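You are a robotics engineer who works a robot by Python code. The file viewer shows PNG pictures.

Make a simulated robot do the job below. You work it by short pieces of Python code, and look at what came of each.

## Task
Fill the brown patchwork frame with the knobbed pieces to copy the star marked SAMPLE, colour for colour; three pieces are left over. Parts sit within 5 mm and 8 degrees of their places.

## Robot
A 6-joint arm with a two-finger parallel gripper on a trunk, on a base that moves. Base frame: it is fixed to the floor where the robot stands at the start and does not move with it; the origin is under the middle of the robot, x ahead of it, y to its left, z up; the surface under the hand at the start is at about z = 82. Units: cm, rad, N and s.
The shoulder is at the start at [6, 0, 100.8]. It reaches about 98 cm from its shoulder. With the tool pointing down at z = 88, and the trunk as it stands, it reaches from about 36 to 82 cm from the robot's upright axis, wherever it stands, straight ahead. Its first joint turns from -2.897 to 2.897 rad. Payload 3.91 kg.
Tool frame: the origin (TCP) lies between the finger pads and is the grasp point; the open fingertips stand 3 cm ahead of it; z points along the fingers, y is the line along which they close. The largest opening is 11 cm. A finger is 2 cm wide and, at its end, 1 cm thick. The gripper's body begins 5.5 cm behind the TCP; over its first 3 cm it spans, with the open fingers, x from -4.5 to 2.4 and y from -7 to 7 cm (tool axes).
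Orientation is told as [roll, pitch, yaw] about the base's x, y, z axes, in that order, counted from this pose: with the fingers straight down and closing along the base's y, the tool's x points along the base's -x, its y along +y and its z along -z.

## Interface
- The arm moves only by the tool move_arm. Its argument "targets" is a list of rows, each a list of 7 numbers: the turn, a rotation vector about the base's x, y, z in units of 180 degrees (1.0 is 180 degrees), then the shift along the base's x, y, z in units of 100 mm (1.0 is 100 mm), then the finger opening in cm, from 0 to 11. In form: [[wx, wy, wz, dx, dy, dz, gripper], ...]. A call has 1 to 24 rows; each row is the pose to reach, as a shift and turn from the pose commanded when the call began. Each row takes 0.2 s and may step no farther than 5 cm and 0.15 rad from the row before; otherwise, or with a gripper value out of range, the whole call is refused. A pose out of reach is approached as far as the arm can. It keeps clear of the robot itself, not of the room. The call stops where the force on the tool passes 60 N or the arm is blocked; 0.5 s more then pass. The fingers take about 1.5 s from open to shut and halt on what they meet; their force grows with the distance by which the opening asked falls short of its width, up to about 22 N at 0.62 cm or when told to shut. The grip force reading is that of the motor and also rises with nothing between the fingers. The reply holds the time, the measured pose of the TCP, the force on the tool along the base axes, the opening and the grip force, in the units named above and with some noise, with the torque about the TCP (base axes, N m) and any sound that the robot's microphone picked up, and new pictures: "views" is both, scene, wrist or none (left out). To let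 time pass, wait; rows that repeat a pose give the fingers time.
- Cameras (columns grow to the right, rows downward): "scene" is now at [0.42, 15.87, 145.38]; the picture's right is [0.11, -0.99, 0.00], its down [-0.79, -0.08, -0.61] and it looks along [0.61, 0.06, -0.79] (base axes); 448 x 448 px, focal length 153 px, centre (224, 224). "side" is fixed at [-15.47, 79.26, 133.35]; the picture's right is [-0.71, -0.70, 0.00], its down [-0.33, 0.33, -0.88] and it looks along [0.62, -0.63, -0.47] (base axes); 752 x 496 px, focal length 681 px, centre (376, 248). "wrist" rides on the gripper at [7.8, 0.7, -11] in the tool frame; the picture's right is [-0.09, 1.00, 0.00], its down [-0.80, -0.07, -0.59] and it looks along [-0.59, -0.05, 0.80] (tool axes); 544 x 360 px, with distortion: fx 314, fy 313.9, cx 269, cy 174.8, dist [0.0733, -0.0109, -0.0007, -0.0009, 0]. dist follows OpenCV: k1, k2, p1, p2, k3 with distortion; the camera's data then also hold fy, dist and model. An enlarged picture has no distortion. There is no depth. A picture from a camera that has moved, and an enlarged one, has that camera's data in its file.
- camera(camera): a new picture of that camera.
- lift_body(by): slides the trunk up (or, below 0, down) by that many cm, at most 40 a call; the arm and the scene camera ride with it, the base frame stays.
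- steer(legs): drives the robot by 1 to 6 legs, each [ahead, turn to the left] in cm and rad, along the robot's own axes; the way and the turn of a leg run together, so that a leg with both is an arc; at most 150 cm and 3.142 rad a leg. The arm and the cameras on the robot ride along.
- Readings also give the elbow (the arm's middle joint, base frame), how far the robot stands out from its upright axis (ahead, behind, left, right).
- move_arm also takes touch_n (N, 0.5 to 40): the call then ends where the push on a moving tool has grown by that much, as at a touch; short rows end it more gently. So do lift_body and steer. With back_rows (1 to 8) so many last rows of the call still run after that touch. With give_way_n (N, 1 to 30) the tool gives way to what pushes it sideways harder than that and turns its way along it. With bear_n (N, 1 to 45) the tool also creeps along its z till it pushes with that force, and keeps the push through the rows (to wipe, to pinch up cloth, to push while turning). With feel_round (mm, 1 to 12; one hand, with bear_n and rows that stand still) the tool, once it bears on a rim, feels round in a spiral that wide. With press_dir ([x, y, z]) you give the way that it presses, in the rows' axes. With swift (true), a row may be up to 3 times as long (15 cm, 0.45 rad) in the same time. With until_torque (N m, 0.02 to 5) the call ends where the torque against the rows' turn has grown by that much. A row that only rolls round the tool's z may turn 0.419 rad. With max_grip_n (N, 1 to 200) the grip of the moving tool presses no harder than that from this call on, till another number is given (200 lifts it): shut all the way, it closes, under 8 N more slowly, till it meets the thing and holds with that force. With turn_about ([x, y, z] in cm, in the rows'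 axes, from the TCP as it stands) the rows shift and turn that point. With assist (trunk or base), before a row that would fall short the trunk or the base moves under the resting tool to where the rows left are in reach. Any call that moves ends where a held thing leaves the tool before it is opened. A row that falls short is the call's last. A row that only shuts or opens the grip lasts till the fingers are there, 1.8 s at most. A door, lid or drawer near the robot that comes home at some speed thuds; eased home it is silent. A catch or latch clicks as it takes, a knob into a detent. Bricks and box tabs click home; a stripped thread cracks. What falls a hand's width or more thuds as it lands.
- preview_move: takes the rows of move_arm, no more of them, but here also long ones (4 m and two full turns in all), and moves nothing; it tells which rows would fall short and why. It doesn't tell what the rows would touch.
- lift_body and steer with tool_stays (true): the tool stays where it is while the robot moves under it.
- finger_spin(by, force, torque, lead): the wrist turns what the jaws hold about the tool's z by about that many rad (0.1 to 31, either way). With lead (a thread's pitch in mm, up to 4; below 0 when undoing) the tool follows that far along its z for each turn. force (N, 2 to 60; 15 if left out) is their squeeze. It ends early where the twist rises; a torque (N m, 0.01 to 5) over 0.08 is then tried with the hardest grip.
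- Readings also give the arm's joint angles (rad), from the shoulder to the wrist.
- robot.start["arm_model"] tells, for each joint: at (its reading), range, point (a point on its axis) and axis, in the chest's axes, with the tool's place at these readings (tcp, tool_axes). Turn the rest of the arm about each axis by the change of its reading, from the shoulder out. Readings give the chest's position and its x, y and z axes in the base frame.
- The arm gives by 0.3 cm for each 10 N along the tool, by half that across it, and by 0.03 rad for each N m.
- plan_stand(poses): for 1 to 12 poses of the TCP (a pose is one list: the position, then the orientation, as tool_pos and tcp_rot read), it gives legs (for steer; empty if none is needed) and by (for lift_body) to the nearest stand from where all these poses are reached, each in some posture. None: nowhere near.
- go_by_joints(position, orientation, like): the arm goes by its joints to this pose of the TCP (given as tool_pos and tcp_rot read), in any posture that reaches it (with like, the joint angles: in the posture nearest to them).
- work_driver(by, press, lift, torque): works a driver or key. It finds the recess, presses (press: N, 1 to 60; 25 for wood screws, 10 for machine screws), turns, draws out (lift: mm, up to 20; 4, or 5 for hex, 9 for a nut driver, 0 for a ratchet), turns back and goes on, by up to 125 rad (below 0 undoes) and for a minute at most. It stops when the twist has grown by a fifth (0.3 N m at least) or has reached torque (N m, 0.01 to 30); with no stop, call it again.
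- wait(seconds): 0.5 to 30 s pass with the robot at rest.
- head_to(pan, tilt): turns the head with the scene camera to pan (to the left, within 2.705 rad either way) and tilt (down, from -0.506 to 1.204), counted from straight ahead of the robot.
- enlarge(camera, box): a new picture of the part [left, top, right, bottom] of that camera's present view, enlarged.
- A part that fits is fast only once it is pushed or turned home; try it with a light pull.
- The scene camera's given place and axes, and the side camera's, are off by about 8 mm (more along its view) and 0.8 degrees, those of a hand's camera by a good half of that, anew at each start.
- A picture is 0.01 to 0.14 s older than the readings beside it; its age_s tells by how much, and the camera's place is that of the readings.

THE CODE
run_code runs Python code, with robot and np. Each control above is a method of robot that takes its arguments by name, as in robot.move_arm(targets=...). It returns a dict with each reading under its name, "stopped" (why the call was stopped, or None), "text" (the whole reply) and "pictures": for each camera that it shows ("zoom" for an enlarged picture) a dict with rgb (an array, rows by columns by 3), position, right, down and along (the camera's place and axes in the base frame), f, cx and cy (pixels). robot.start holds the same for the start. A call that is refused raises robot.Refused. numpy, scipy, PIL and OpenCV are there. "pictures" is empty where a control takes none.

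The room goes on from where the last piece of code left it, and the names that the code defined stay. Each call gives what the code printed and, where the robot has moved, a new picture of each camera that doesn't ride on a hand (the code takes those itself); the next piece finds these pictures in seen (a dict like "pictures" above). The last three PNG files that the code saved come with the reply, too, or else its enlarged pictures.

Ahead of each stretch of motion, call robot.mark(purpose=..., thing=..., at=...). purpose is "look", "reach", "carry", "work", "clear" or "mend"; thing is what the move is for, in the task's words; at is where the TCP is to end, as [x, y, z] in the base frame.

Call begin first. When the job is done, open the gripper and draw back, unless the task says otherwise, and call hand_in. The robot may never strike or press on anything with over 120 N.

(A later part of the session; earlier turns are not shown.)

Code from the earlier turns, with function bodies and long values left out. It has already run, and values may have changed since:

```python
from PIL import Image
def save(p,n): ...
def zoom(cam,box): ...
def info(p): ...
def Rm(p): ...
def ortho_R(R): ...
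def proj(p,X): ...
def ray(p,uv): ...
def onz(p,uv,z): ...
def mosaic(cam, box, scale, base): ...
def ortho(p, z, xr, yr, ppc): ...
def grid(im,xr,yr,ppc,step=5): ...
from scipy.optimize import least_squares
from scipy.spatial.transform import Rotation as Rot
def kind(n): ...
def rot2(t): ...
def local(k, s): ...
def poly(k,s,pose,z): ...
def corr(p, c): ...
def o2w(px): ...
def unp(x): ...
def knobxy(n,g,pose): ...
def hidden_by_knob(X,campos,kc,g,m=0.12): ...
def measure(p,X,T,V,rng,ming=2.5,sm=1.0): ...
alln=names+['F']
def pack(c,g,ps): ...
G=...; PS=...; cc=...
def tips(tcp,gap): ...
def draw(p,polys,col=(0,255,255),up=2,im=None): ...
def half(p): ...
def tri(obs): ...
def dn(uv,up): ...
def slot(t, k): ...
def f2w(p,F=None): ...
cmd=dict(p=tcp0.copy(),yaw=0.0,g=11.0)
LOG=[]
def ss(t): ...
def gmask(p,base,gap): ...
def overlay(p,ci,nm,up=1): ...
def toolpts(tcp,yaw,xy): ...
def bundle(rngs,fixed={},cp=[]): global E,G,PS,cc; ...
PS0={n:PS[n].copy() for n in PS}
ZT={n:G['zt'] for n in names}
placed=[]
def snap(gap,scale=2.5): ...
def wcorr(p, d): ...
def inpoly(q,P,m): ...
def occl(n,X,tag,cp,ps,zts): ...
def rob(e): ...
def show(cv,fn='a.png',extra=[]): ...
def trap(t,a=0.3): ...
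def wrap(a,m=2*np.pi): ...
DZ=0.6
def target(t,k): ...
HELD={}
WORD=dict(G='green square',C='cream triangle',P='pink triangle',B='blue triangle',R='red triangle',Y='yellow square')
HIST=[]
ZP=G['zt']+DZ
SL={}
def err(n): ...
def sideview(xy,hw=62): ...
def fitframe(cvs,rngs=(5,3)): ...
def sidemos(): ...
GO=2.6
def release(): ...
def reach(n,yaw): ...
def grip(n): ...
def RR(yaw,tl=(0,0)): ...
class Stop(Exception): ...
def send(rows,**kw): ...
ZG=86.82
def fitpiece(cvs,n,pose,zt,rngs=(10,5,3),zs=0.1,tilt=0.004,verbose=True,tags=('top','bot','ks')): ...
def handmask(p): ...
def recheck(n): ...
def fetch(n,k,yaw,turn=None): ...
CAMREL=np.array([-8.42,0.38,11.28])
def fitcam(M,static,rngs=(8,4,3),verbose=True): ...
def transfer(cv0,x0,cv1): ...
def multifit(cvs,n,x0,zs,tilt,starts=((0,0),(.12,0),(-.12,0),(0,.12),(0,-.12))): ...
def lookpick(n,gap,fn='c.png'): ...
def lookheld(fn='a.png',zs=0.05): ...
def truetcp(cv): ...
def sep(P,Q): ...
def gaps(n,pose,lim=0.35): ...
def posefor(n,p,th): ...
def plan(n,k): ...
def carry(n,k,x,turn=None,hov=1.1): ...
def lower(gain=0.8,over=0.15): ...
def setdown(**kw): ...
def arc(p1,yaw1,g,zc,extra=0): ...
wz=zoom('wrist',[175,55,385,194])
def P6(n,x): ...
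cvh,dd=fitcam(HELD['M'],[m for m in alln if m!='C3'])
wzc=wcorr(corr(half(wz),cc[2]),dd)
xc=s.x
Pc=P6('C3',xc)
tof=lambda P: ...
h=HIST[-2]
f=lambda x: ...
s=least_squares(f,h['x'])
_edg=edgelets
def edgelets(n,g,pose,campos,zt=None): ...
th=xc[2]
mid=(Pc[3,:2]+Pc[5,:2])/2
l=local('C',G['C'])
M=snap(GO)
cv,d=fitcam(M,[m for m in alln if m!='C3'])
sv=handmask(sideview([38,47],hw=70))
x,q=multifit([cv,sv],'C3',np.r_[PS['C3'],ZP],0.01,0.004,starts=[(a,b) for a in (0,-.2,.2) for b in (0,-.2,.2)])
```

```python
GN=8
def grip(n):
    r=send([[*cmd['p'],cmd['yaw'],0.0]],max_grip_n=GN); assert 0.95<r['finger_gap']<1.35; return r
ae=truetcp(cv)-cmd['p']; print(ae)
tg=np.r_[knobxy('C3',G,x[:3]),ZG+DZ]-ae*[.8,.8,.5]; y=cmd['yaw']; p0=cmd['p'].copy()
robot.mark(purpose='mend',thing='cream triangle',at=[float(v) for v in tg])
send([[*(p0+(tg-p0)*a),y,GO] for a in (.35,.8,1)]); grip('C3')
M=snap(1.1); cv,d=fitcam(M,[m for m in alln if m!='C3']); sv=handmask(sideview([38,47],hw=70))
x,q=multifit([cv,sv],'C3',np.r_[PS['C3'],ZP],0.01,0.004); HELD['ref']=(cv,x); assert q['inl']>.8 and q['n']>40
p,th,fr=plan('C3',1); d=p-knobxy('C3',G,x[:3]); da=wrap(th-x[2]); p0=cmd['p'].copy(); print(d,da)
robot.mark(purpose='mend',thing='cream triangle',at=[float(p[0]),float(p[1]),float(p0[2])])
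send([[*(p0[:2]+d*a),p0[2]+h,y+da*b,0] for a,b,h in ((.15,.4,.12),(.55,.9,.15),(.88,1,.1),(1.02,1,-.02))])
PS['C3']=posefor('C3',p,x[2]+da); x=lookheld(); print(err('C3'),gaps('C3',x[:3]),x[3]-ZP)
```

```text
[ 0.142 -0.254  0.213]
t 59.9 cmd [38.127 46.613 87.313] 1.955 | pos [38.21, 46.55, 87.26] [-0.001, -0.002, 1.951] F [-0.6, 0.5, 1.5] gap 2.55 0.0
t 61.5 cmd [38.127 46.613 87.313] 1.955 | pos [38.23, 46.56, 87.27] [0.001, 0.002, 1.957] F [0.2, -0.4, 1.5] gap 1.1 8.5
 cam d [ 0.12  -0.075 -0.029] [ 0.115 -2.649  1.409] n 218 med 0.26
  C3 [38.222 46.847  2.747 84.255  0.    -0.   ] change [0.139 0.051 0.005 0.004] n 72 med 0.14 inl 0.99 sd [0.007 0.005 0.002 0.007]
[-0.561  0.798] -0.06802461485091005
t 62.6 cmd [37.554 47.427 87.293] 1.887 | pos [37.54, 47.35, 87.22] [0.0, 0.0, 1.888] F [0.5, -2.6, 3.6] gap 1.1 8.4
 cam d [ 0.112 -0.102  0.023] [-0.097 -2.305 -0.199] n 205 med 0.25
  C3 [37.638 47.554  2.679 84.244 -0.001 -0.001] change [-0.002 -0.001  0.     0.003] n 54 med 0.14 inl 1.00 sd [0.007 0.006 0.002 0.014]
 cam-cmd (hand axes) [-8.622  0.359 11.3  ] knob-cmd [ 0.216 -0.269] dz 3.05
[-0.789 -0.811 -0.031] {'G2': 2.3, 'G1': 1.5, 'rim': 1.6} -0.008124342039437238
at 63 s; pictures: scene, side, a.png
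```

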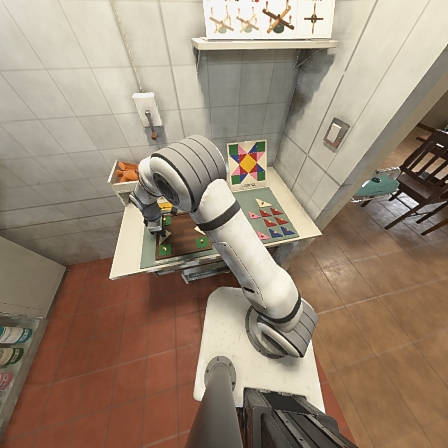

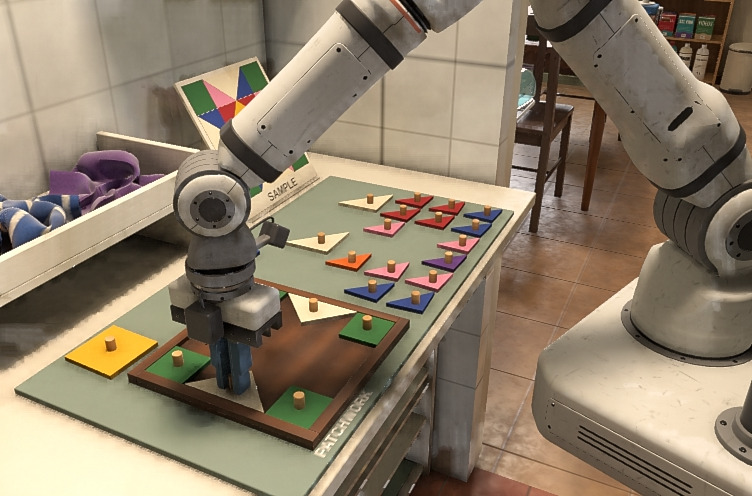

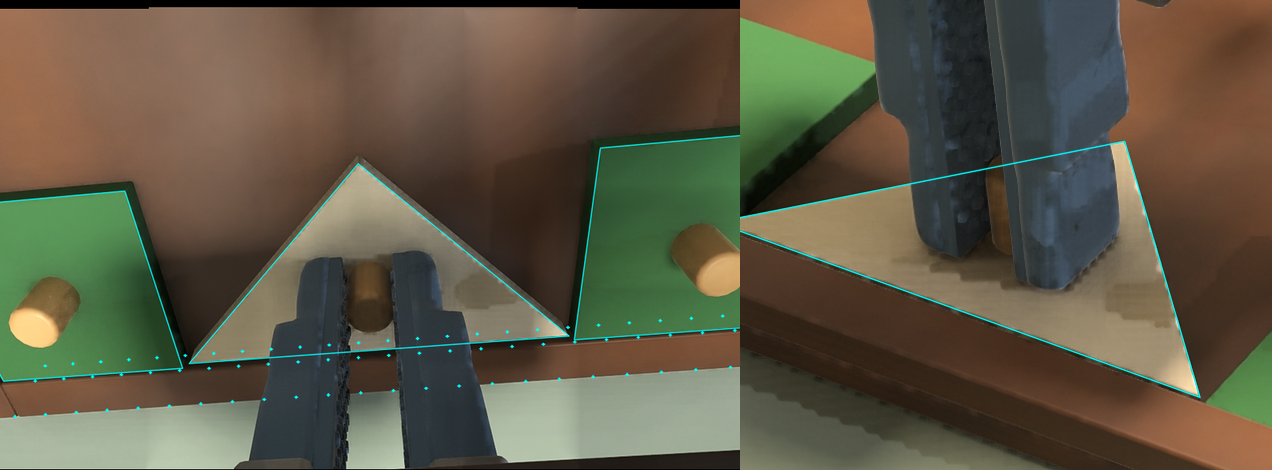

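```python
def plan(n,k):
    p,th,fr=target(n[0],k)
    def allg(q):
        P=poly(kind(n),G[kind(n)],posefor(n,q,th),0); L=(P[:,:2]-PS['F'][:2])@rot2(PS['F'][2])
        return np.r_[[sep(P,poly(kind(m),G[kind(m)],PS[m],0)) for m in placed if m!=n],G['FI']/2-abs(L).max(0)]
    pf=p+least_squares(lambda d: np.r_[d,2*np.minimum(allg(p+d)-(0.035 if n!='Y' else .25),0)],[1e-3,1e-3]).x
    pe=pf+fr+least_squares(lambda d: np.r_[d,3*np.minimum(allg(pf+fr+d)-0.22,0)],[1e-3,1e-3]).x
    return pf,th,pe-pf
def reach(n,yaw):
    tg=np.r_[knobxy(n,G,PS[n])-rot2(yaw)@[0.2,-0.04],ZG]
    robot.mark(purpose='reach',thing=WORD[n[0]],at=[float(v) for v in tg])
    rows,sw=arc(tg+[0,0,0.5],yaw,GO,91.2,extra=1); rows.append([*tg,yaw,GO])
    return send(rows,**({'swift':True} if sw else {}))
x=fetch('C4',2,1.80,turn=-2.36)
```

```text
t 63.4 cmd [37.554 47.427 87.293] 1.887 | pos [37.64, 47.28, 87.21] [0.0, 0.0, 1.888] F [0.1, 0.0, 3.7] gap 2.62 0.1
t 67.8 cmd [63.819 -0.725 86.82 ] 1.8 | pos [63.86, -0.58, 86.75] [-0.003, -0.002, 1.807] F [-0.1, -1.0, -0.1] gap 2.61 0.2
t 69.4 cmd [63.819 -0.725 86.82 ] 1.8 | pos [63.83, -0.59, 86.76] [-0.004, -0.003, 1.795] F [0.1, -0.3, 0.2] gap 1.14 8.8
 placed C3 err mm,deg [-0.721 -0.526 -0.158] n 26 inl 1.00
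 cam d [-0.042 -0.125  0.062] [-0.14   0.583  0.839] n 132 med 0.22
  C4 [64.176 -0.707  0.34  83.651 -0.     0.   ] change [ 0.063  0.01  -0.003 -0.   ] n 20 med 0.09 inl 0.95 sd [0.008 0.016 0.003 0.01 ]
 cam-cmd (hand axes) [-8.56   0.478 11.319] knob-cmd (hand axes) [ 0.196 -0.026]
t 74.7 cmd [32.225 36.566 88.52 ] -0.573 | pos [32.22, 36.73, 88.46] [0.003, 0.001, -0.572] F [-0.6, -0.7, 0.6] gap 1.14 8.4
 cam d [0.12  0.127 0.067] [ 0.634 -1.566  0.122] n 104 med 0.39
  C4 [32.135 36.411 -2.027 85.309  0.004  0.001] change [ 0.009  0.003  0.001 -0.021] n 60 med 0.13 inl 0.92 sd [0.014 0.013 0.002 0.02 ]
 cam-cmd (hand axes) [-8.435  0.545 11.337] knob-cmd [ 0.305 -0.019] dz 3.211
at 75 s; pictures: scene, side, b.png
```

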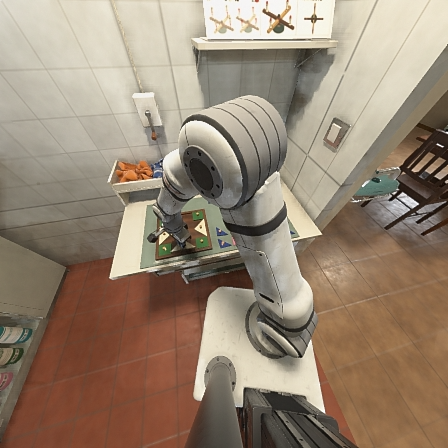

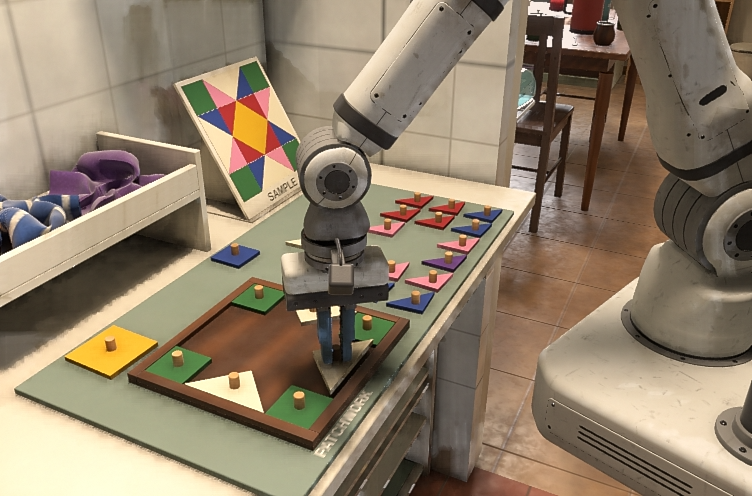

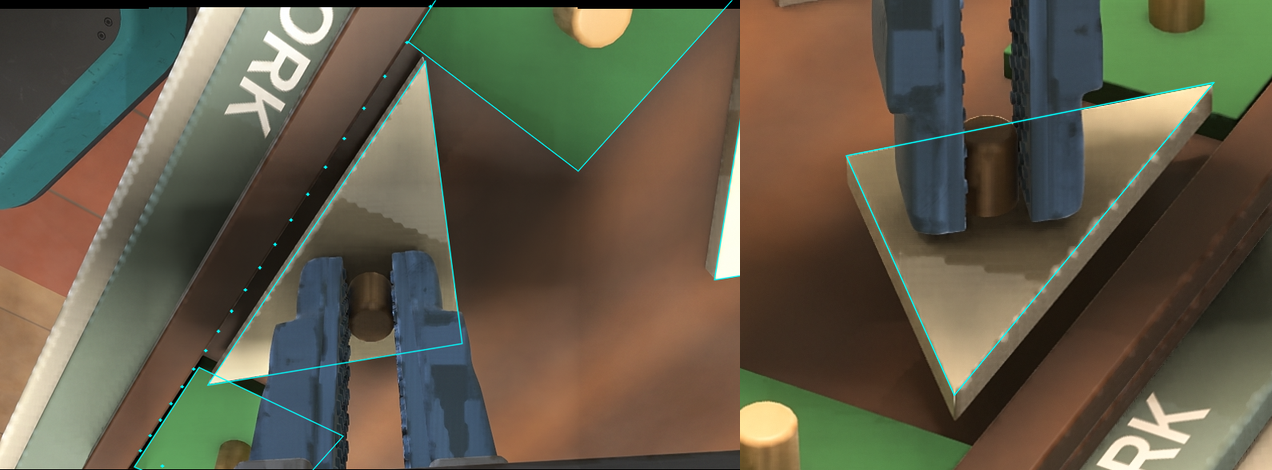

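```python
e,x=setdown(); ZG=86.85
x=fetch('C2',0,-0.5)
```

```text
dev (frame axes, mm) [-1.695 -2.25 ] entry gaps {'G3': 1.9, 'G1': 1.9, 'rim': 2.5} final gaps {'G3': 1.4, 'G1': 2.5, 'rim': 0.8}
t 75.8 cmd [31.987 36.208 87.415] -0.578 | pos [31.98, 36.23, 87.43] [0.003, 0.002, -0.579] F [1.6, 1.3, 3.0] gap 1.14 8.9
 cam d [0.086 0.068 0.088] [ 0.07  -0.451 -0.428] n 79 med 0.49
  C4 [31.886 35.992 -2.032 84.273 -0.001 -0.   ] change [-0.015  0.009  0.004 -0.004] n 32 med 0.12 inl 1.00 sd [0.045 0.027 0.003 0.024]
 cam-cmd (hand axes) [-8.403  0.497 11.379] knob-cmd [ 0.294 -0.083] dz 3.142
 SEAT C4 err [-0.314 -0.427  0.063] height mm 0.2 gaps {'G3': 1.1, 'G1': 2.9, 'rim': 0.4}
t 76.6 cmd [31.987 36.208 87.415] -0.578 | pos [31.85, 36.22, 87.38] [-0.002, -0.005, -0.579] F [1.0, -0.6, 1.5] gap 2.61 0.1
t 80.2 cmd [58.083 16.268 86.85 ] -0.5 | pos [58.07, 16.38, 86.82] [-0.002, 0.0, -0.5] F [0.4, -0.2, 0.2] gap 2.62 0.0
t 81.7 cmd [58.083 16.268 86.85 ] -0.5 | pos [58.04, 16.39, 86.82] [-0.003, 0.0, -0.5] F [-0.5, 0.4, 1.4] gap 1.09 8.7
 placed C4 err mm,deg [-0.224 -0.753 -0.193] n 35 inl 0.80
 cam d [0.003 0.1   0.024] [-0.568 -0.039 -0.301] n 107 med 0.25
  C2 [58.688 16.008  0.333 83.651 -0.     0.   ] change [ 0.023 -0.04   0.002 -0.001] n 43 med 0.22 inl 0.95 sd [0.007 0.008 0.003 0.01 ]
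 cam-cmd (hand axes) [-8.503  0.507 11.357] knob-cmd (hand axes) [0.24  0.042]
t 84.7 cmd [48.403 41.696 88.55 ] 0.276 | pos [48.46, 41.42, 88.27] [-0.002, 0.002, 0.272] F [0.5, 0.0, 0.0] gap 1.09 8.6
 cam d [ 0.072 -0.043 -0.113] [-1.741 -1.092 -0.646] n 243 med 0.21
  C2 [49.106 41.745  1.091 85.062  0.002  0.001] change [-0.124  0.015 -0.013 -0.011] n 44 med 0.43 inl 0.70 sd [0.014 0.011 0.004 0.028]
 cam-cmd (hand axes) [-8.337  0.324 11.089] knob-cmd [ 0.305 -0.076] dz 3.488
at 85 s; pictures: scene, side, a.png, b.png
```

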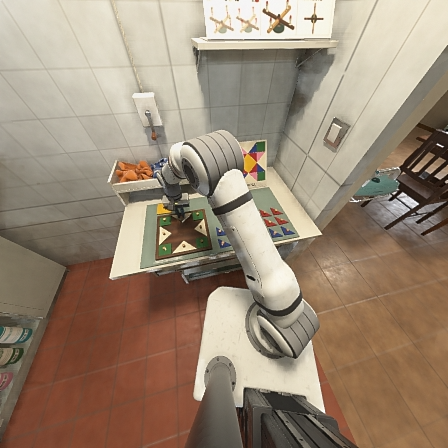

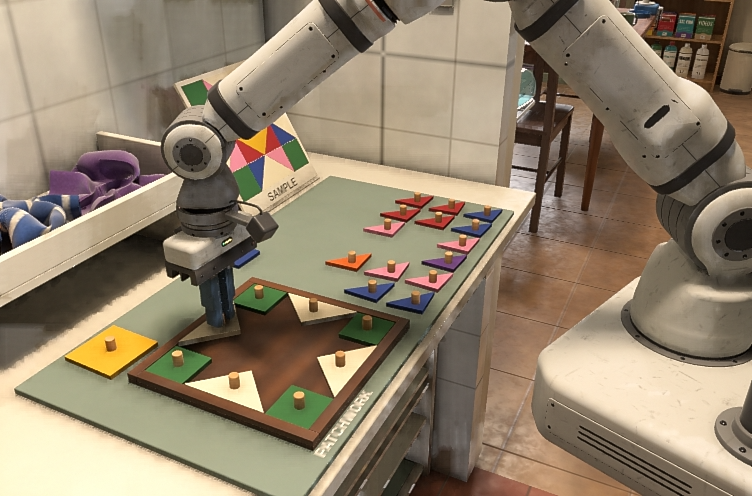

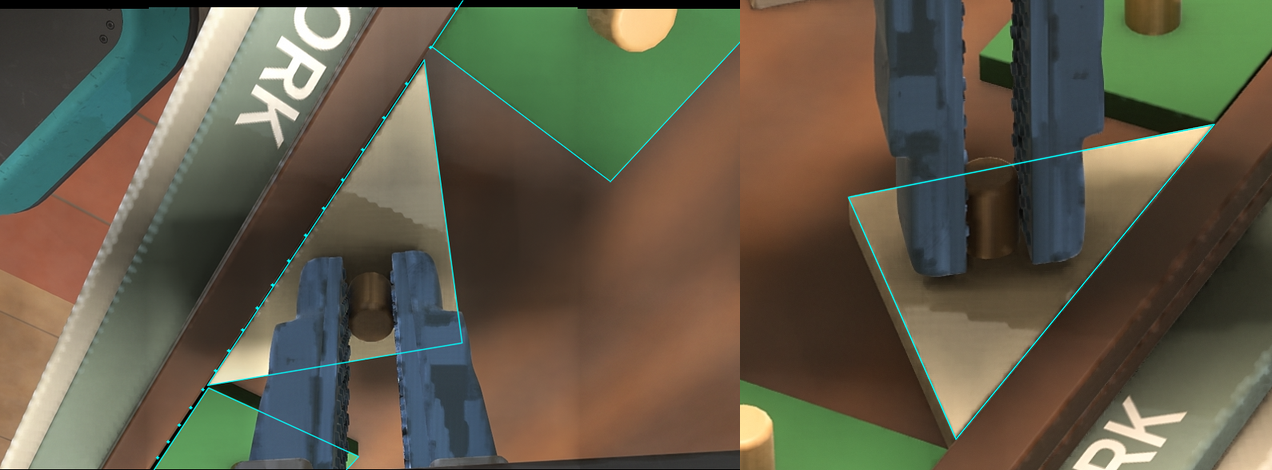

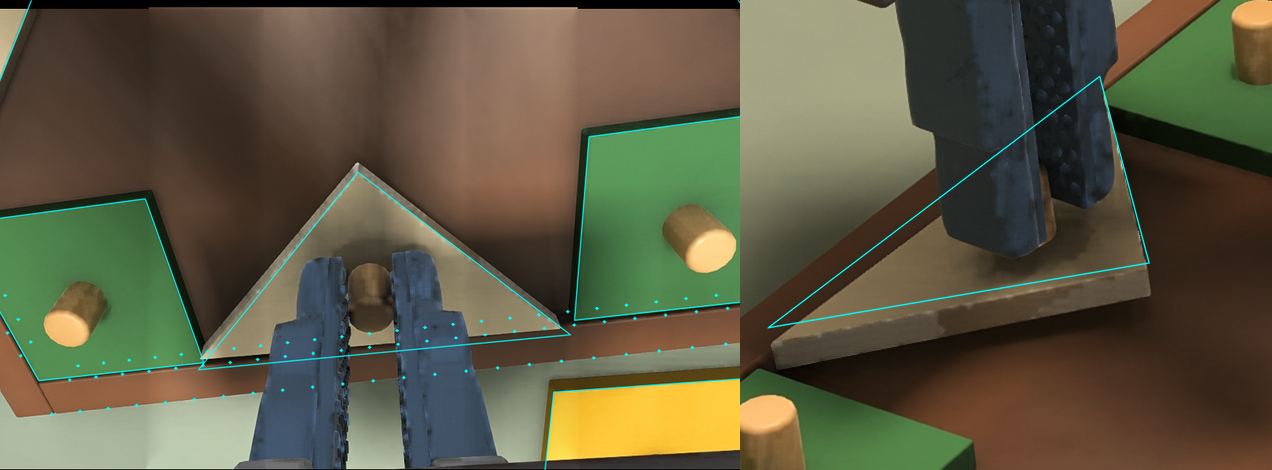

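```python
cv,sv=HELD['cv'],HELD['sv']
uw=(np.array([(562,328),(358,168),(201,360)])+[180,0])*1.25; us=np.array([(772,343),(1147,266)])-[740,0]+[110,13]
f=lambda x: np.r_[(proj(cv,P6('C2',x)[:3])-uw).ravel(),(proj(sv,P6('C2',x)[:2])-us).ravel()]
s=least_squares(f,HELD['x']); print(s.x,s.fun)
def fit6(cvs,n,x0,rngs=(6,4,3)):
    x=np.array(x0,float)
    def pts(x,cp):
        X,T,V,tag=edgelets(n,G,x[:3],cp,x[3]); c=np.r_[x[:2],x[3]]; R=Rot.from_rotvec([x[4],x[5],0])
        return R.apply(X-c)+c,R.apply(T),V,tag
    for rng in rngs:
        ob=[]; ps=dict(PS); ps[n]=x[:3]; z=dict(ZT); z[n]=x[3]
        for cv in cvs:
            X,T,V,tag=pts(x,cv['position']); V=V&~occl(n,X,tag,cv['position'],ps,z)&(tag!='kb'); ob.append((cv,)+measure(cv,X,T,V,rng,ming=1.5))
        ee=lambda x: np.concatenate([((proj(cv,pts(x,cv['position'])[0][ok])-mm[ok])*nn[ok]).sum(1) for cv,ok,mm,nn in ob])
        x=least_squares(lambda x: np.r_[rob(ee(x)/max(.7,rng/4)),(x-x0)/[.4,.4,.1,.4,.1,.1]],x).x
    e=ee(x); return x,dict(n=len(e),inl=float(np.mean(abs(e)<1)),med=float(np.median(abs(e))))
x6,q=fit6([cv,sv],'C2',s.x); print(x6,q); print(tof(P6('C2',x6))); xe=transfer(*HELD['ref'],cv); print('expected'); print(tof(P6('C2',np.r_[xe,0,0]))); print(xe, tof(truetcp(cv)[None]))
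Image.fromarray(draw(sv,[P6('C2',x6)[:3]],up=1)).save('a.png'); save(zoom('wrist',[225,100,320,175]),'b.png')
Image.fromarray(HIST[-2]['M']['rgb']).resize((1088,470)).save('c.png')
```

```text
[49.117 41.712  1.081 84.741 -0.02   0.054] [ 2.39  -1.224 -0.491  2.628 -2.725 -0.8   -1.695  0.215  1.765  1.12 ]
[49.19  41.699  1.078 84.671 -0.018  0.051] {'n': 72, 'inl': 0.9444444444444444, 'med': 0.14217708297475445}
[[10.975  5.209 84.558]
 [ 5.426 -0.018 84.867]
 [10.645 -5.575 84.588]
 [10.939  5.209 83.91 ]
 [ 5.39  -0.018 84.218]
 [10.61  -5.576 83.939]
 [ 8.599 -0.115 84.693]
 [ 8.685 -0.113 86.273]]
expected
[[10.886  5.275 85.073]
 [ 5.466 -0.095 85.073]
 [10.836 -5.515 85.073]
 [10.886  5.275 84.424]
 [ 5.466 -0.095 84.424]
 [10.836 -5.515 84.424]
 [ 8.646 -0.109 85.073]
 [ 8.646 -0.109 86.656]]
[49.23  41.73   1.104 85.073] [[ 8.349  0.059 88.359]]
at 85 s; pictures: a.png, b.png, c.png
```

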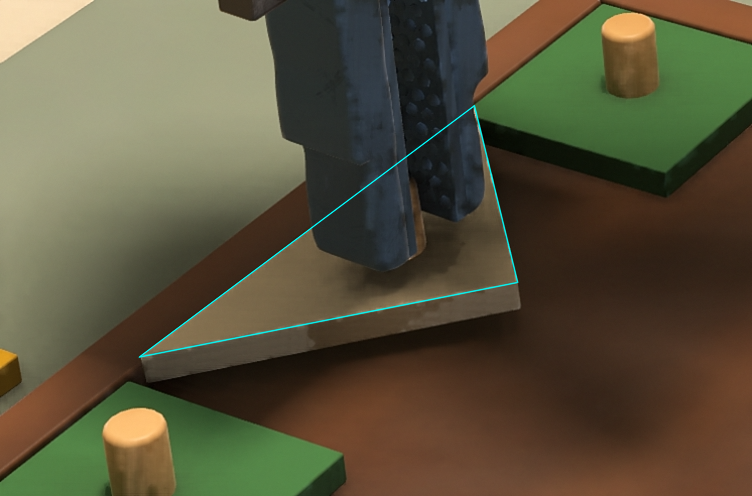

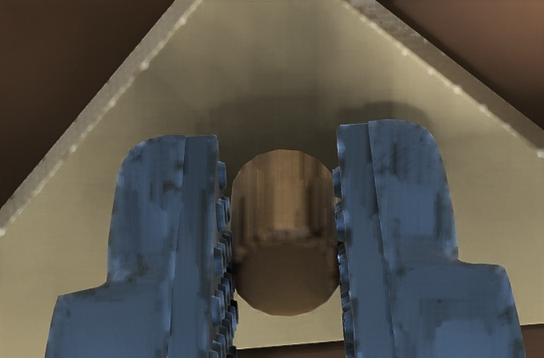

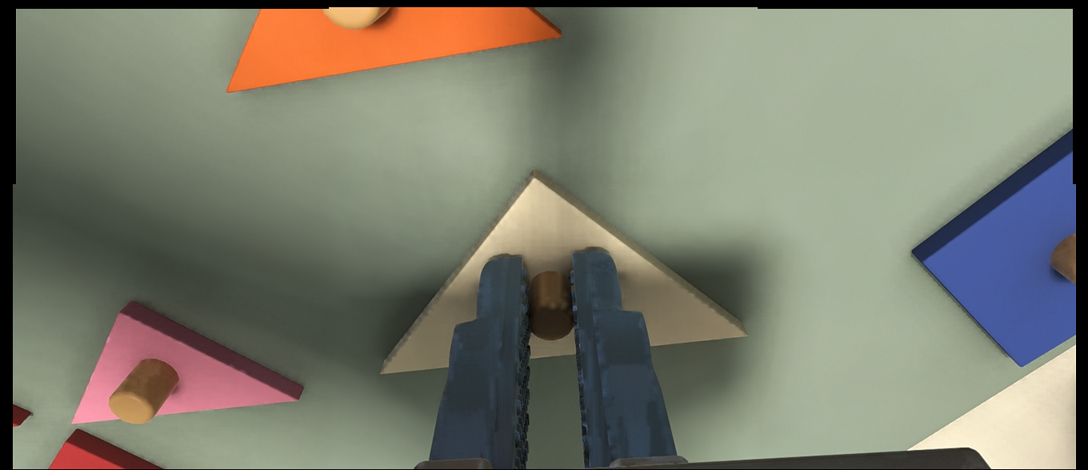

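```python
p,th,fr=plan('C2',0); Pn=P6('C2',x6); flat=knobxy('C2',G,x6[:3])+(Pn[3,:2]-Pn[0,:2]); d=p-flat; da=wrap(th-x6[2]); p0=cmd['p'].copy(); y=cmd['yaw']; dz=G['zfl']-Pn[[3,5],2].mean(); print(d,da,dz)
robot.mark(purpose='carry',thing='cream triangle',at=[float(p[0]),float(p[1]),float(p0[2]+dz)])
send([[*(p0[:2]+d*a),p0[2]+dz*h,y+da*b,0] for a,b,h in ((.4,.7,.15),(.9,1,.55),(1.05,1,1))])
release(); PS['C2']=posefor('C2',p,x6[2]+da); ZT['C2']=ZP
def lookfree(n,fn='a.png'):
    M=snap(GO); cv,d=fitcam(M,[m for m in alln if m!=n]); sv=handmask(sideview(PS[n][:2]))
    x,q=multifit([cv,sv],n,np.r_[PS[n],ZP],0.03,0.004); PS[n]=x[:3].copy(); print(n,err(n),gaps(n,x[:3])); show(cv,fn); return cv,x
cv,x=lookfree('C2')
```

```text
[0.147 0.171] 0.030612287121778436 -0.32276946686764063
t 85.6 cmd [48.558 41.876 88.227] 0.307 | pos [48.65, 41.89, 88.14] [-0.004, 0.001, 0.3] F [-0.9, -1.0, 1.0] gap 1.09 7.9
t 86.2 cmd [48.558 41.876 88.227] 0.307 | pos [48.67, 41.9, 88.12] [-0.004, 0.001, 0.3] F [0.1, 0.2, -1.2] gap 2.61 0.1
 cam d [ 0.094  0.064 -0.023] [ 0.112 -1.826  0.033] n 237 med 0.25
  C2 [49.269 41.965  1.109 84.248 -0.001  0.001] change [-0.031  0.094  0.001 -0.004] n 73 med 0.16 inl 0.82 sd [0.009 0.007 0.003 0.012]
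C2 [0.006 0.988 0.037] {'G4': 3.0, 'G2': 1.5, 'rim': 0.8}
at 86 s; pictures: scene, side, a.png
```

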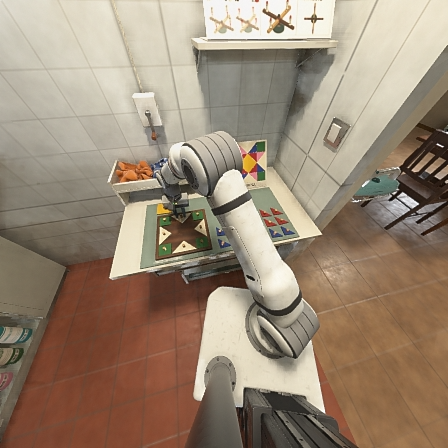

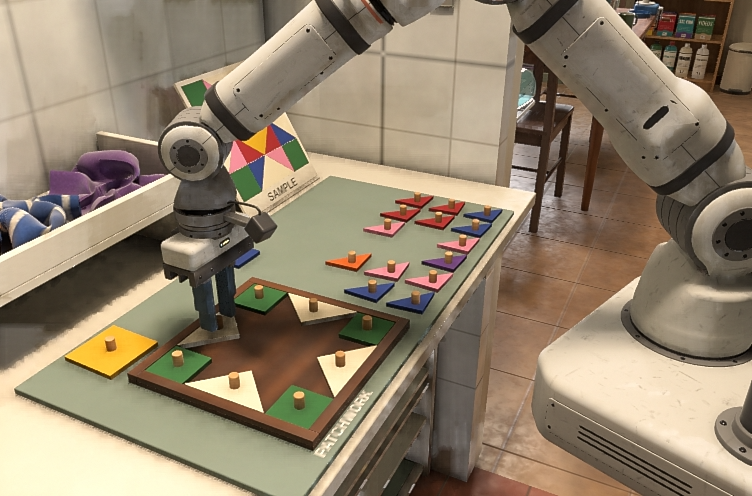

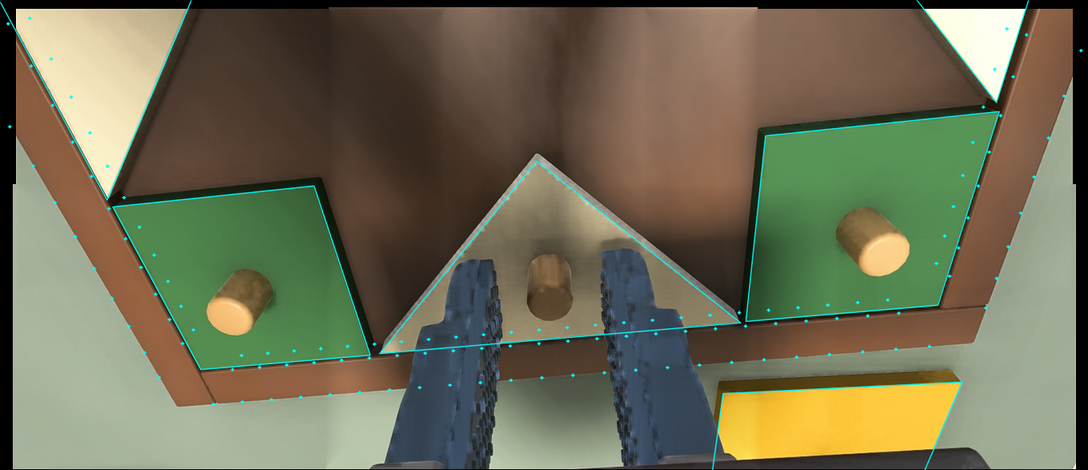

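```python
GN=3
def fetch(n,k,yaw,turn=None):
    prev=HELD['n']
    if cmd['g']<1: release()
    ZT[prev]=ZP; reach(n,yaw); grip(n); recheck(prev); x=lookpick(n,1.1); SL[n]=k; carry(n,k,x,turn,hov=1.35); return lookheld('b.png')
x=fetch('P2',0,0.35)
```

```text
t 89.4 cmd [43.81  14.912 86.85 ] 0.35 | pos [43.61, 15.08, 86.72] [-0.002, -0.003, 0.351] F [-0.1, 0.5, 0.3] gap 2.61 0.0
t 91.0 cmd [43.81  14.912 86.85 ] 0.35 | pos [43.65, 15.11, 86.69] [-0.002, -0.003, 0.351] F [0.7, -0.5, 0.8] gap 1.14 3.0
 placed C2 err mm,deg [-0.01   0.888  0.157] n 47 inl 1.00
 cam d [-0.134  0.162 -0.095] [-0.918  0.179 -0.145] n 201 med 0.28
  P2 [44.265 15.04   0.42  83.652  0.    -0.   ] change [ 0.066 -0.009  0.021 -0.   ] n 23 med 0.27 inl 0.91 sd [0.015 0.027 0.006 0.01 ]
 cam-cmd (hand axes) [-8.547  0.63  11.122] knob-cmd (hand axes) [0.255 0.153]
t 94.3 cmd [45.473 44.782 88.8  ] 0.253 | pos [45.5, 44.85, 88.78] [0.0, 0.004, 0.26] F [-0.2, -0.3, -0.5] gap 1.14 2.9
 cam d [0.069 0.007 0.083] [-0.473 -2.022  0.057] n 237 med 0.22
  P2 [46.115 44.764  0.329 85.783  0.     0.001] change [-0.009  0.013  0.002  0.003] n 54 med 0.21 inl 0.85 sd [0.02  0.018 0.005 0.02 ]
 cam-cmd (hand axes) [-8.315  0.406 11.354] knob-cmd [0.384 0.109] dz 3.017
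at 94 s; pictures: scene, side, b.png
```

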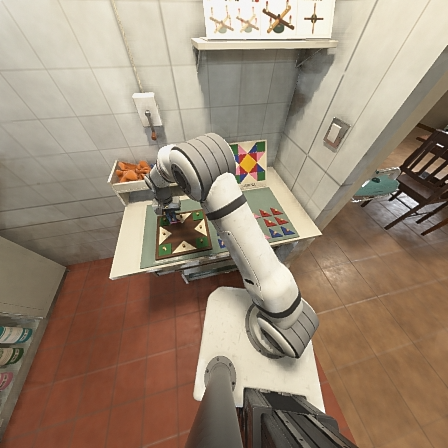

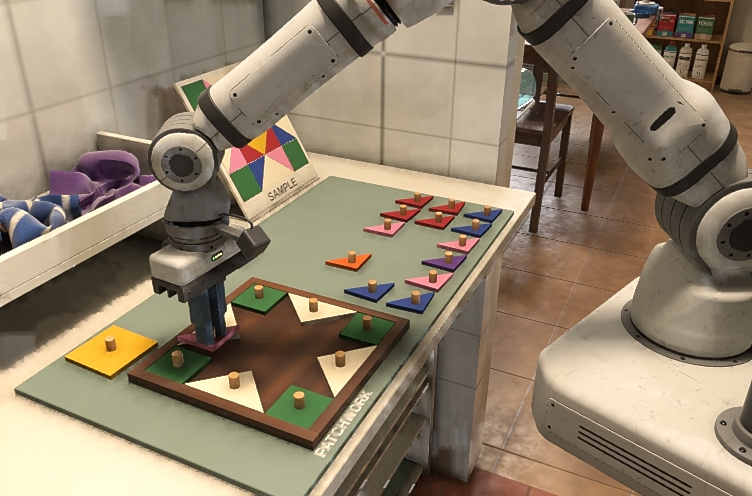

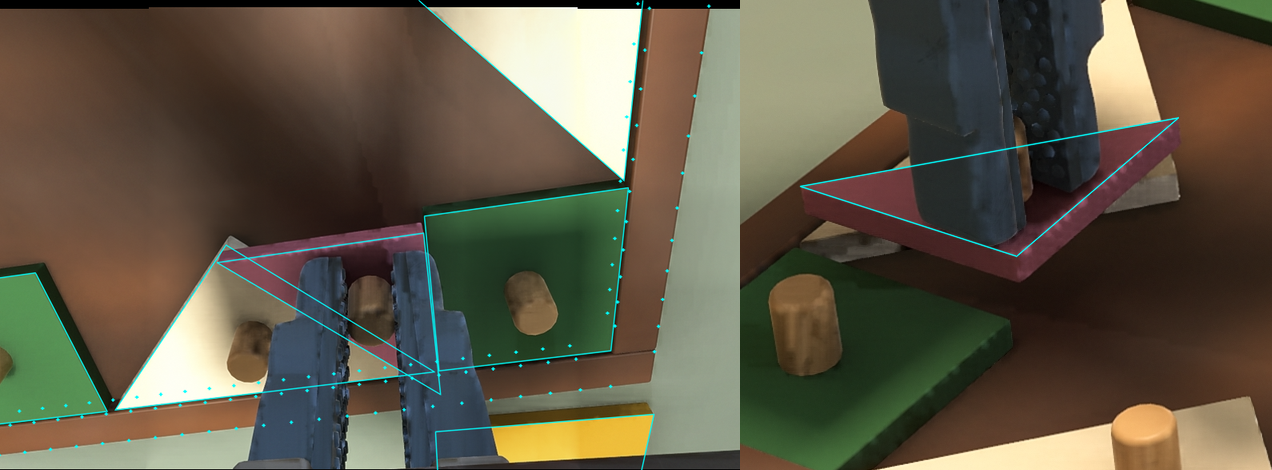

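```python
def lower(gain=0.8,over=0.12):
    n,k,x=HELD['n'],HELD['k'],HELD['x']; p,th,fr=plan(n,k); cv=HELD['cv']
    dev=p+fr-knobxy(n,G,x[:3]); ae=truetcp(cv)-cmd['p']
    da=wrap(th-x[2],np.pi/2); en=cmd['p'][:2]+dev+(1-gain)*ae[:2]; e=en-fr*(1+over); y=cmd['yaw']+da*0.9
    hcam=max(cv['position'][2]-x[3]+0.01,14.42)          # keeps the fingertips off the neighbours
    z=ZP+hcam-CAMREL[2]-0.5*ae[2]
    print(' dev (frame axes, mm)',rot2(-PS['F'][2])@dev*10,'entry gaps',gaps(n,posefor(n,p+fr,th)),'final gaps',gaps(n,posefor(n,p,th)))
    assert np.linalg.norm(dev)<0.45 and abs(da)<0.06 and HELD['q']['inl']>.72 and HELD['q']['n']>25 and abs(z-ZG-DZ)<.35 and abs(HELD['chg'][[0,1,3]]).max()<0.08,(dev,da,z)
    robot.mark(purpose='carry',thing=WORD[n[0]],at=[float(e[0]),float(e[1]),float(z)])
    r=send([[*en,z+0.9,y,0],[*en,z+0.3,y,0],[*(0.4*en+0.6*e),z+0.1,y,0],[*e,z,y,0]])
    PS[n]=posefor(n,p,x[2]+da); ZT[n]=ZP
    return r
GR=1.9
def release():
    n=HELD['n']; robot.mark(purpose='clear',thing=WORD[n[0]],at=[float(v) for v in cmd['p']])
    r=send([[*cmd['p'],cmd['yaw'],GR]])
    if n not in placed: placed.append(n)
    return r
def reach(n,yaw):
    tg=np.r_[knobxy(n,G,PS[n])-rot2(yaw)@[0.1,-0.02],ZG]
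    robot.mark(purpose='reach',thing=WORD[n[0]],at=[float(v) for v in tg])
    rows,sw=arc(tg+[0,0,0.5],yaw,GO,91.2,extra=1); rows.append([*tg,yaw,GO])
    for r in rows[:3]: r[4]=cmd['g']
    return send(rows,**({'swift':True} if sw else {}))
def setdown(**kw):
    r=lower(**kw); x=lookheld('a.png'); n=HELD['n']; e=err(n); print(' SEAT',n,'err',e,'height mm %.1f'%((x[3]-ZP)*10),'gaps',gaps(n,PS[n]))
    assert abs(x[3]-ZP)<0.24 and np.linalg.norm(e[:2])<1.8 and r['force'][2]<7
    return e,x
e,x=setdown(); ZG=86.9
x=fetch('B3',0,0.2,turn=1.6)
```

```text
dev (frame axes, mm) [-0.241 -1.037] entry gaps {'G2': 2.2, 'C2': 2.1} final gaps {'G2': 1.6, 'C2': 0.3, 'rim': 1.5}
t 95.6 cmd [45.801 44.852 87.355] 0.248 | pos [45.83, 44.87, 87.16] [0.001, 0.005, 0.251] F [-0.8, -0.5, -0.9] gap 1.14 3.0
 cam d [0.073 0.045 0.011] [-0.228 -1.283 -0.854] n 227 med 0.22
  P2 [46.485 44.793  0.32  84.302 -0.     0.001] change [-0.008  0.014  0.001  0.009] n 44 med 0.20 inl 0.93 sd [0.02  0.021 0.005 0.021]
 cam-cmd (hand axes) [-8.289  0.394 11.308] knob-cmd [0.427 0.07 ] dz 3.053
 SEAT P2 err [ 0.842 -0.373 -0.182] height mm 0.5 gaps {'G2': 2.0, 'C2': -0.7, 'rim': 0.6}
t 96.1 cmd [45.801 44.852 87.355] 0.248 | pos [45.69, 44.98, 87.19] [0.001, 0.005, 0.251] F [-0.4, 0.9, 0.2] gap 1.85 0.0
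t 100.3 cmd [43.748 -5.339 86.9  ] 0.2 | pos [43.62, -5.48, 86.88] [-0.003, -0.003, 0.198] F [0.5, -0.2, 0.5] gap 2.54 0.1
t 101.6 cmd [43.748 -5.339 86.9  ] 0.2 | pos [43.64, -5.47, 86.84] [-0.003, -0.003, 0.198] F [0.4, -0.3, 0.1] gap 1.15 4.3
 placed P2 err mm,deg [ 0.264 -0.314  0.05 ] n 46 inl 0.80
 cam d [-0.163  0.032  0.   ] [ 0.193  0.5   -0.121] n 158 med 0.28
  B3 [44.146 -5.572  0.255 83.652 -0.     0.001] change [ 0.044 -0.06   0.004  0.   ] n 23 med 0.42 inl 0.78 sd [0.012 0.028 0.006 0.01 ]
 cam-cmd (hand axes) [-8.59   0.393 11.286] knob-cmd (hand axes) [ 0.13  -0.115]
t 105.6 cmd [48.332 37.229 88.85 ] 1.839 | pos [48.38, 37.06, 88.74] [0.002, 0.0, 1.84] F [-0.1, -0.2, -0.4] gap 1.16 3.7
 cam d [ 0.095 -0.154  0.029] [ 0.03  -0.478  0.263] n 126 med 0.51
  B3 [48.518 37.451  1.897 85.609  0.     0.001] change [ 0.02  -0.024  0.001  0.019] n 37 med 0.29 inl 0.97 sd [0.027 0.028 0.005 0.037]
 cam-cmd (hand axes) [-8.689  0.365 11.311] knob-cmd [ 0.059 -0.036] dz 3.241
at 106 s; pictures: scene, side, a.png, b.png
```

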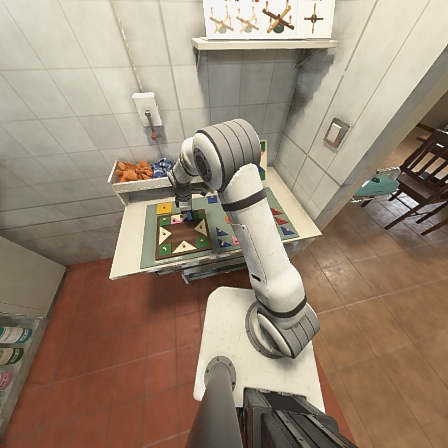

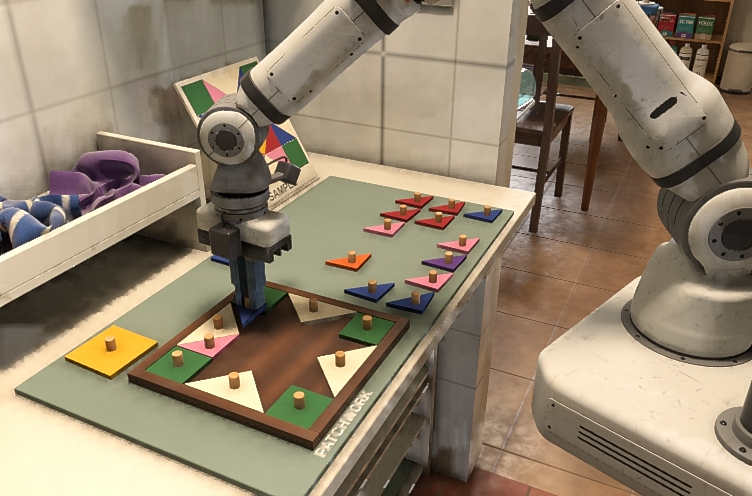

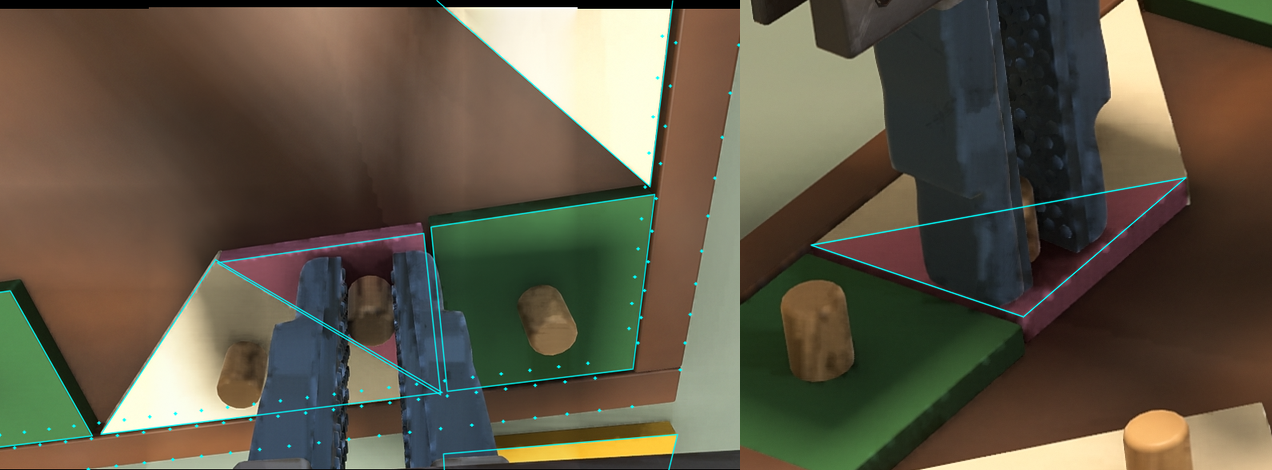

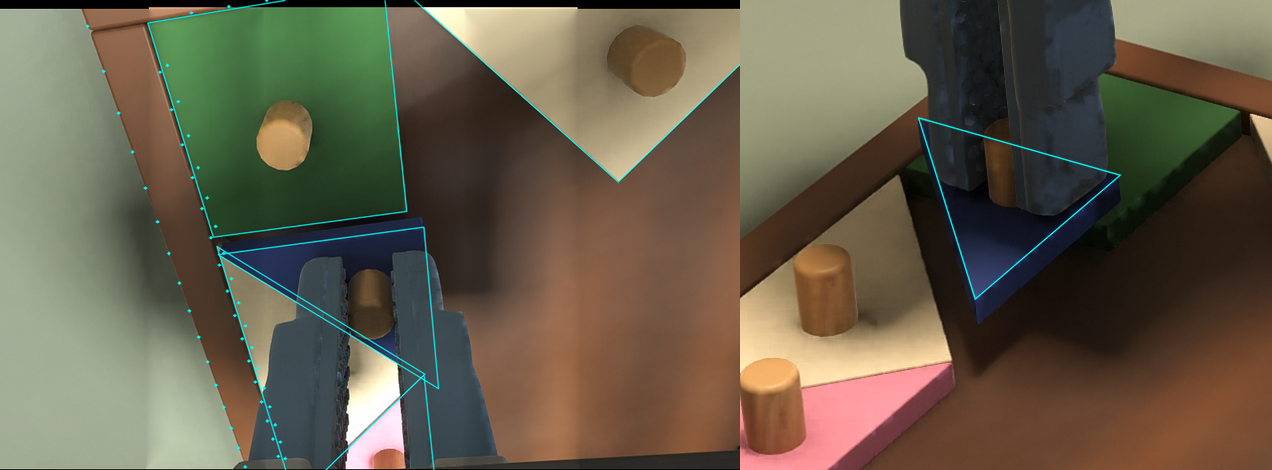

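```python
def recheck(n):
    sm=handmask(sidemos()); out=[]
    for m in placed:
        if np.linalg.norm(PS[m][:2]-PS[n][:2])>9: continue
        ZT[m]=ZP; xs,q=fitpiece(sm,m,PS[m],ZP,zs=0.005,rngs=(4,2.5),verbose=False)
        if q['n']>20 and q['inl']>.65: PS[m]=xs[:3].copy()
        out.append('%s %s n%d %.2f'%(m,np.round(err(m),1),q['n'],q['inl']))
    print(' placed:','; '.join(out))
xs,q=fitpiece([HELD['sv']],'C2',PS['C2'],ZP,zs=0.005,rngs=(4,2.5)); PS['C2']=xs[:3].copy(); print(err('C2'))
e,x=setdown()
x=fetch('P1',3,1.8,turn=-1.6)
```

```text
C2 [49.333 41.935  1.107 84.252  0.002  0.   ] change [ 0.062 -0.021 -0.004 -0.   ] n [26] med 0.22 inl 0.96 sd [0.018 0.012 0.004 0.005]
[ 0.514  0.508 -0.074]
 dev (frame axes, mm) [1.003 3.447] entry gaps {'G4': 2.2, 'C2': 2.6, 'P2': 2.9} final gaps {'G4': 1.1, 'C2': 1.7, 'P2': 2.1, 'rim': 1.5}
t 106.6 cmd [48.605 37.504 87.518] 1.836 | pos [48.63, 37.44, 87.43] [0.001, -0.001, 1.838] F [0.5, -0.7, -0.5] gap 1.16 3.4
 cam d [ 0.014 -0.123  0.013] [-0.056  0.257 -0.033] n 92 med 0.53
  B3 [48.802 37.919  1.902 84.222 -0.    -0.001] change [ 0.056  0.01   0.006 -0.024] n 28 med 0.16 inl 0.86 sd [0.029 0.032 0.006 0.042]
 cam-cmd (hand axes) [-8.555  0.342 11.283] knob-cmd [0.07  0.157] dz 3.295
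 SEAT B3 err [0.986 1.122 0.439] height mm -0.3 gaps {'G4': 2.1, 'C2': -0.0, 'P2': 1.5, 'rim': 0.4}
t 107.4 cmd [48.605 37.504 87.518] 1.836 | pos [48.64, 37.42, 87.4] [0.001, -0.001, 1.838] F [-0.2, -0.1, 0.0] gap 1.94 0.1
t 111.0 cmd [54.315  4.816 86.9  ] 1.8 | pos [54.17, 4.86, 86.7] [0.001, 0.0, 1.801] F [0.6, -0.4, 0.1] gap 2.6 0.0
t 112.6 cmd [54.315  4.816 86.9  ] 1.8 | pos [54.24, 4.81, 86.81] [0.001, 0.0, 1.801] F [-0.9, -0.3, 0.4] gap 1.15 8.4
 placed: G4 [ 0.2 -0.1 -0. ] n43 1.00; C2 [ 0.6  0.3 -0. ] n26 1.00; P2 [ 0.4 -0.4  0.1] n46 0.80; B3 [0.4 0.7 0.3] n34 1.00
 cam d [-0.049 -0.02  -0.07 ] [0.399 0.297 0.399] n 90 med 0.27
  P1 [54.522  4.76   0.337 83.652  0.     0.   ] change [-0.043 -0.033  0.001 -0.   ] n 18 med 0.16 inl 1.00 sd [0.011 0.02  0.004 0.01 ]
 cam-cmd (hand axes) [-8.479  0.426 11.292] knob-cmd (hand axes) [0.078 0.035]
t 116.7 cmd [46.284 33.59  88.85 ] 0.216 | pos [46.21, 33.47, 88.7] [0.0, -0.001, 0.213] F [0.4, -0.1, -0.4] gap 1.15 7.9
 cam d [-0.004 -0.023 -0.105] [-1.054 -0.508 -0.966] n 267 med 0.43
  P1 [46.299 33.148 -1.254 85.415 -0.002 -0.   ] change [ 0.032  0.004 -0.001 -0.051] n 37 med 0.24 inl 0.95 sd [0.018 0.01  0.004 0.014]
 cam-cmd (hand axes) [-8.478  0.291 11.157] knob-cmd [ 0.145 -0.185] dz 3.435
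at 117 s; pictures: scene, side, a.png, b.png
```

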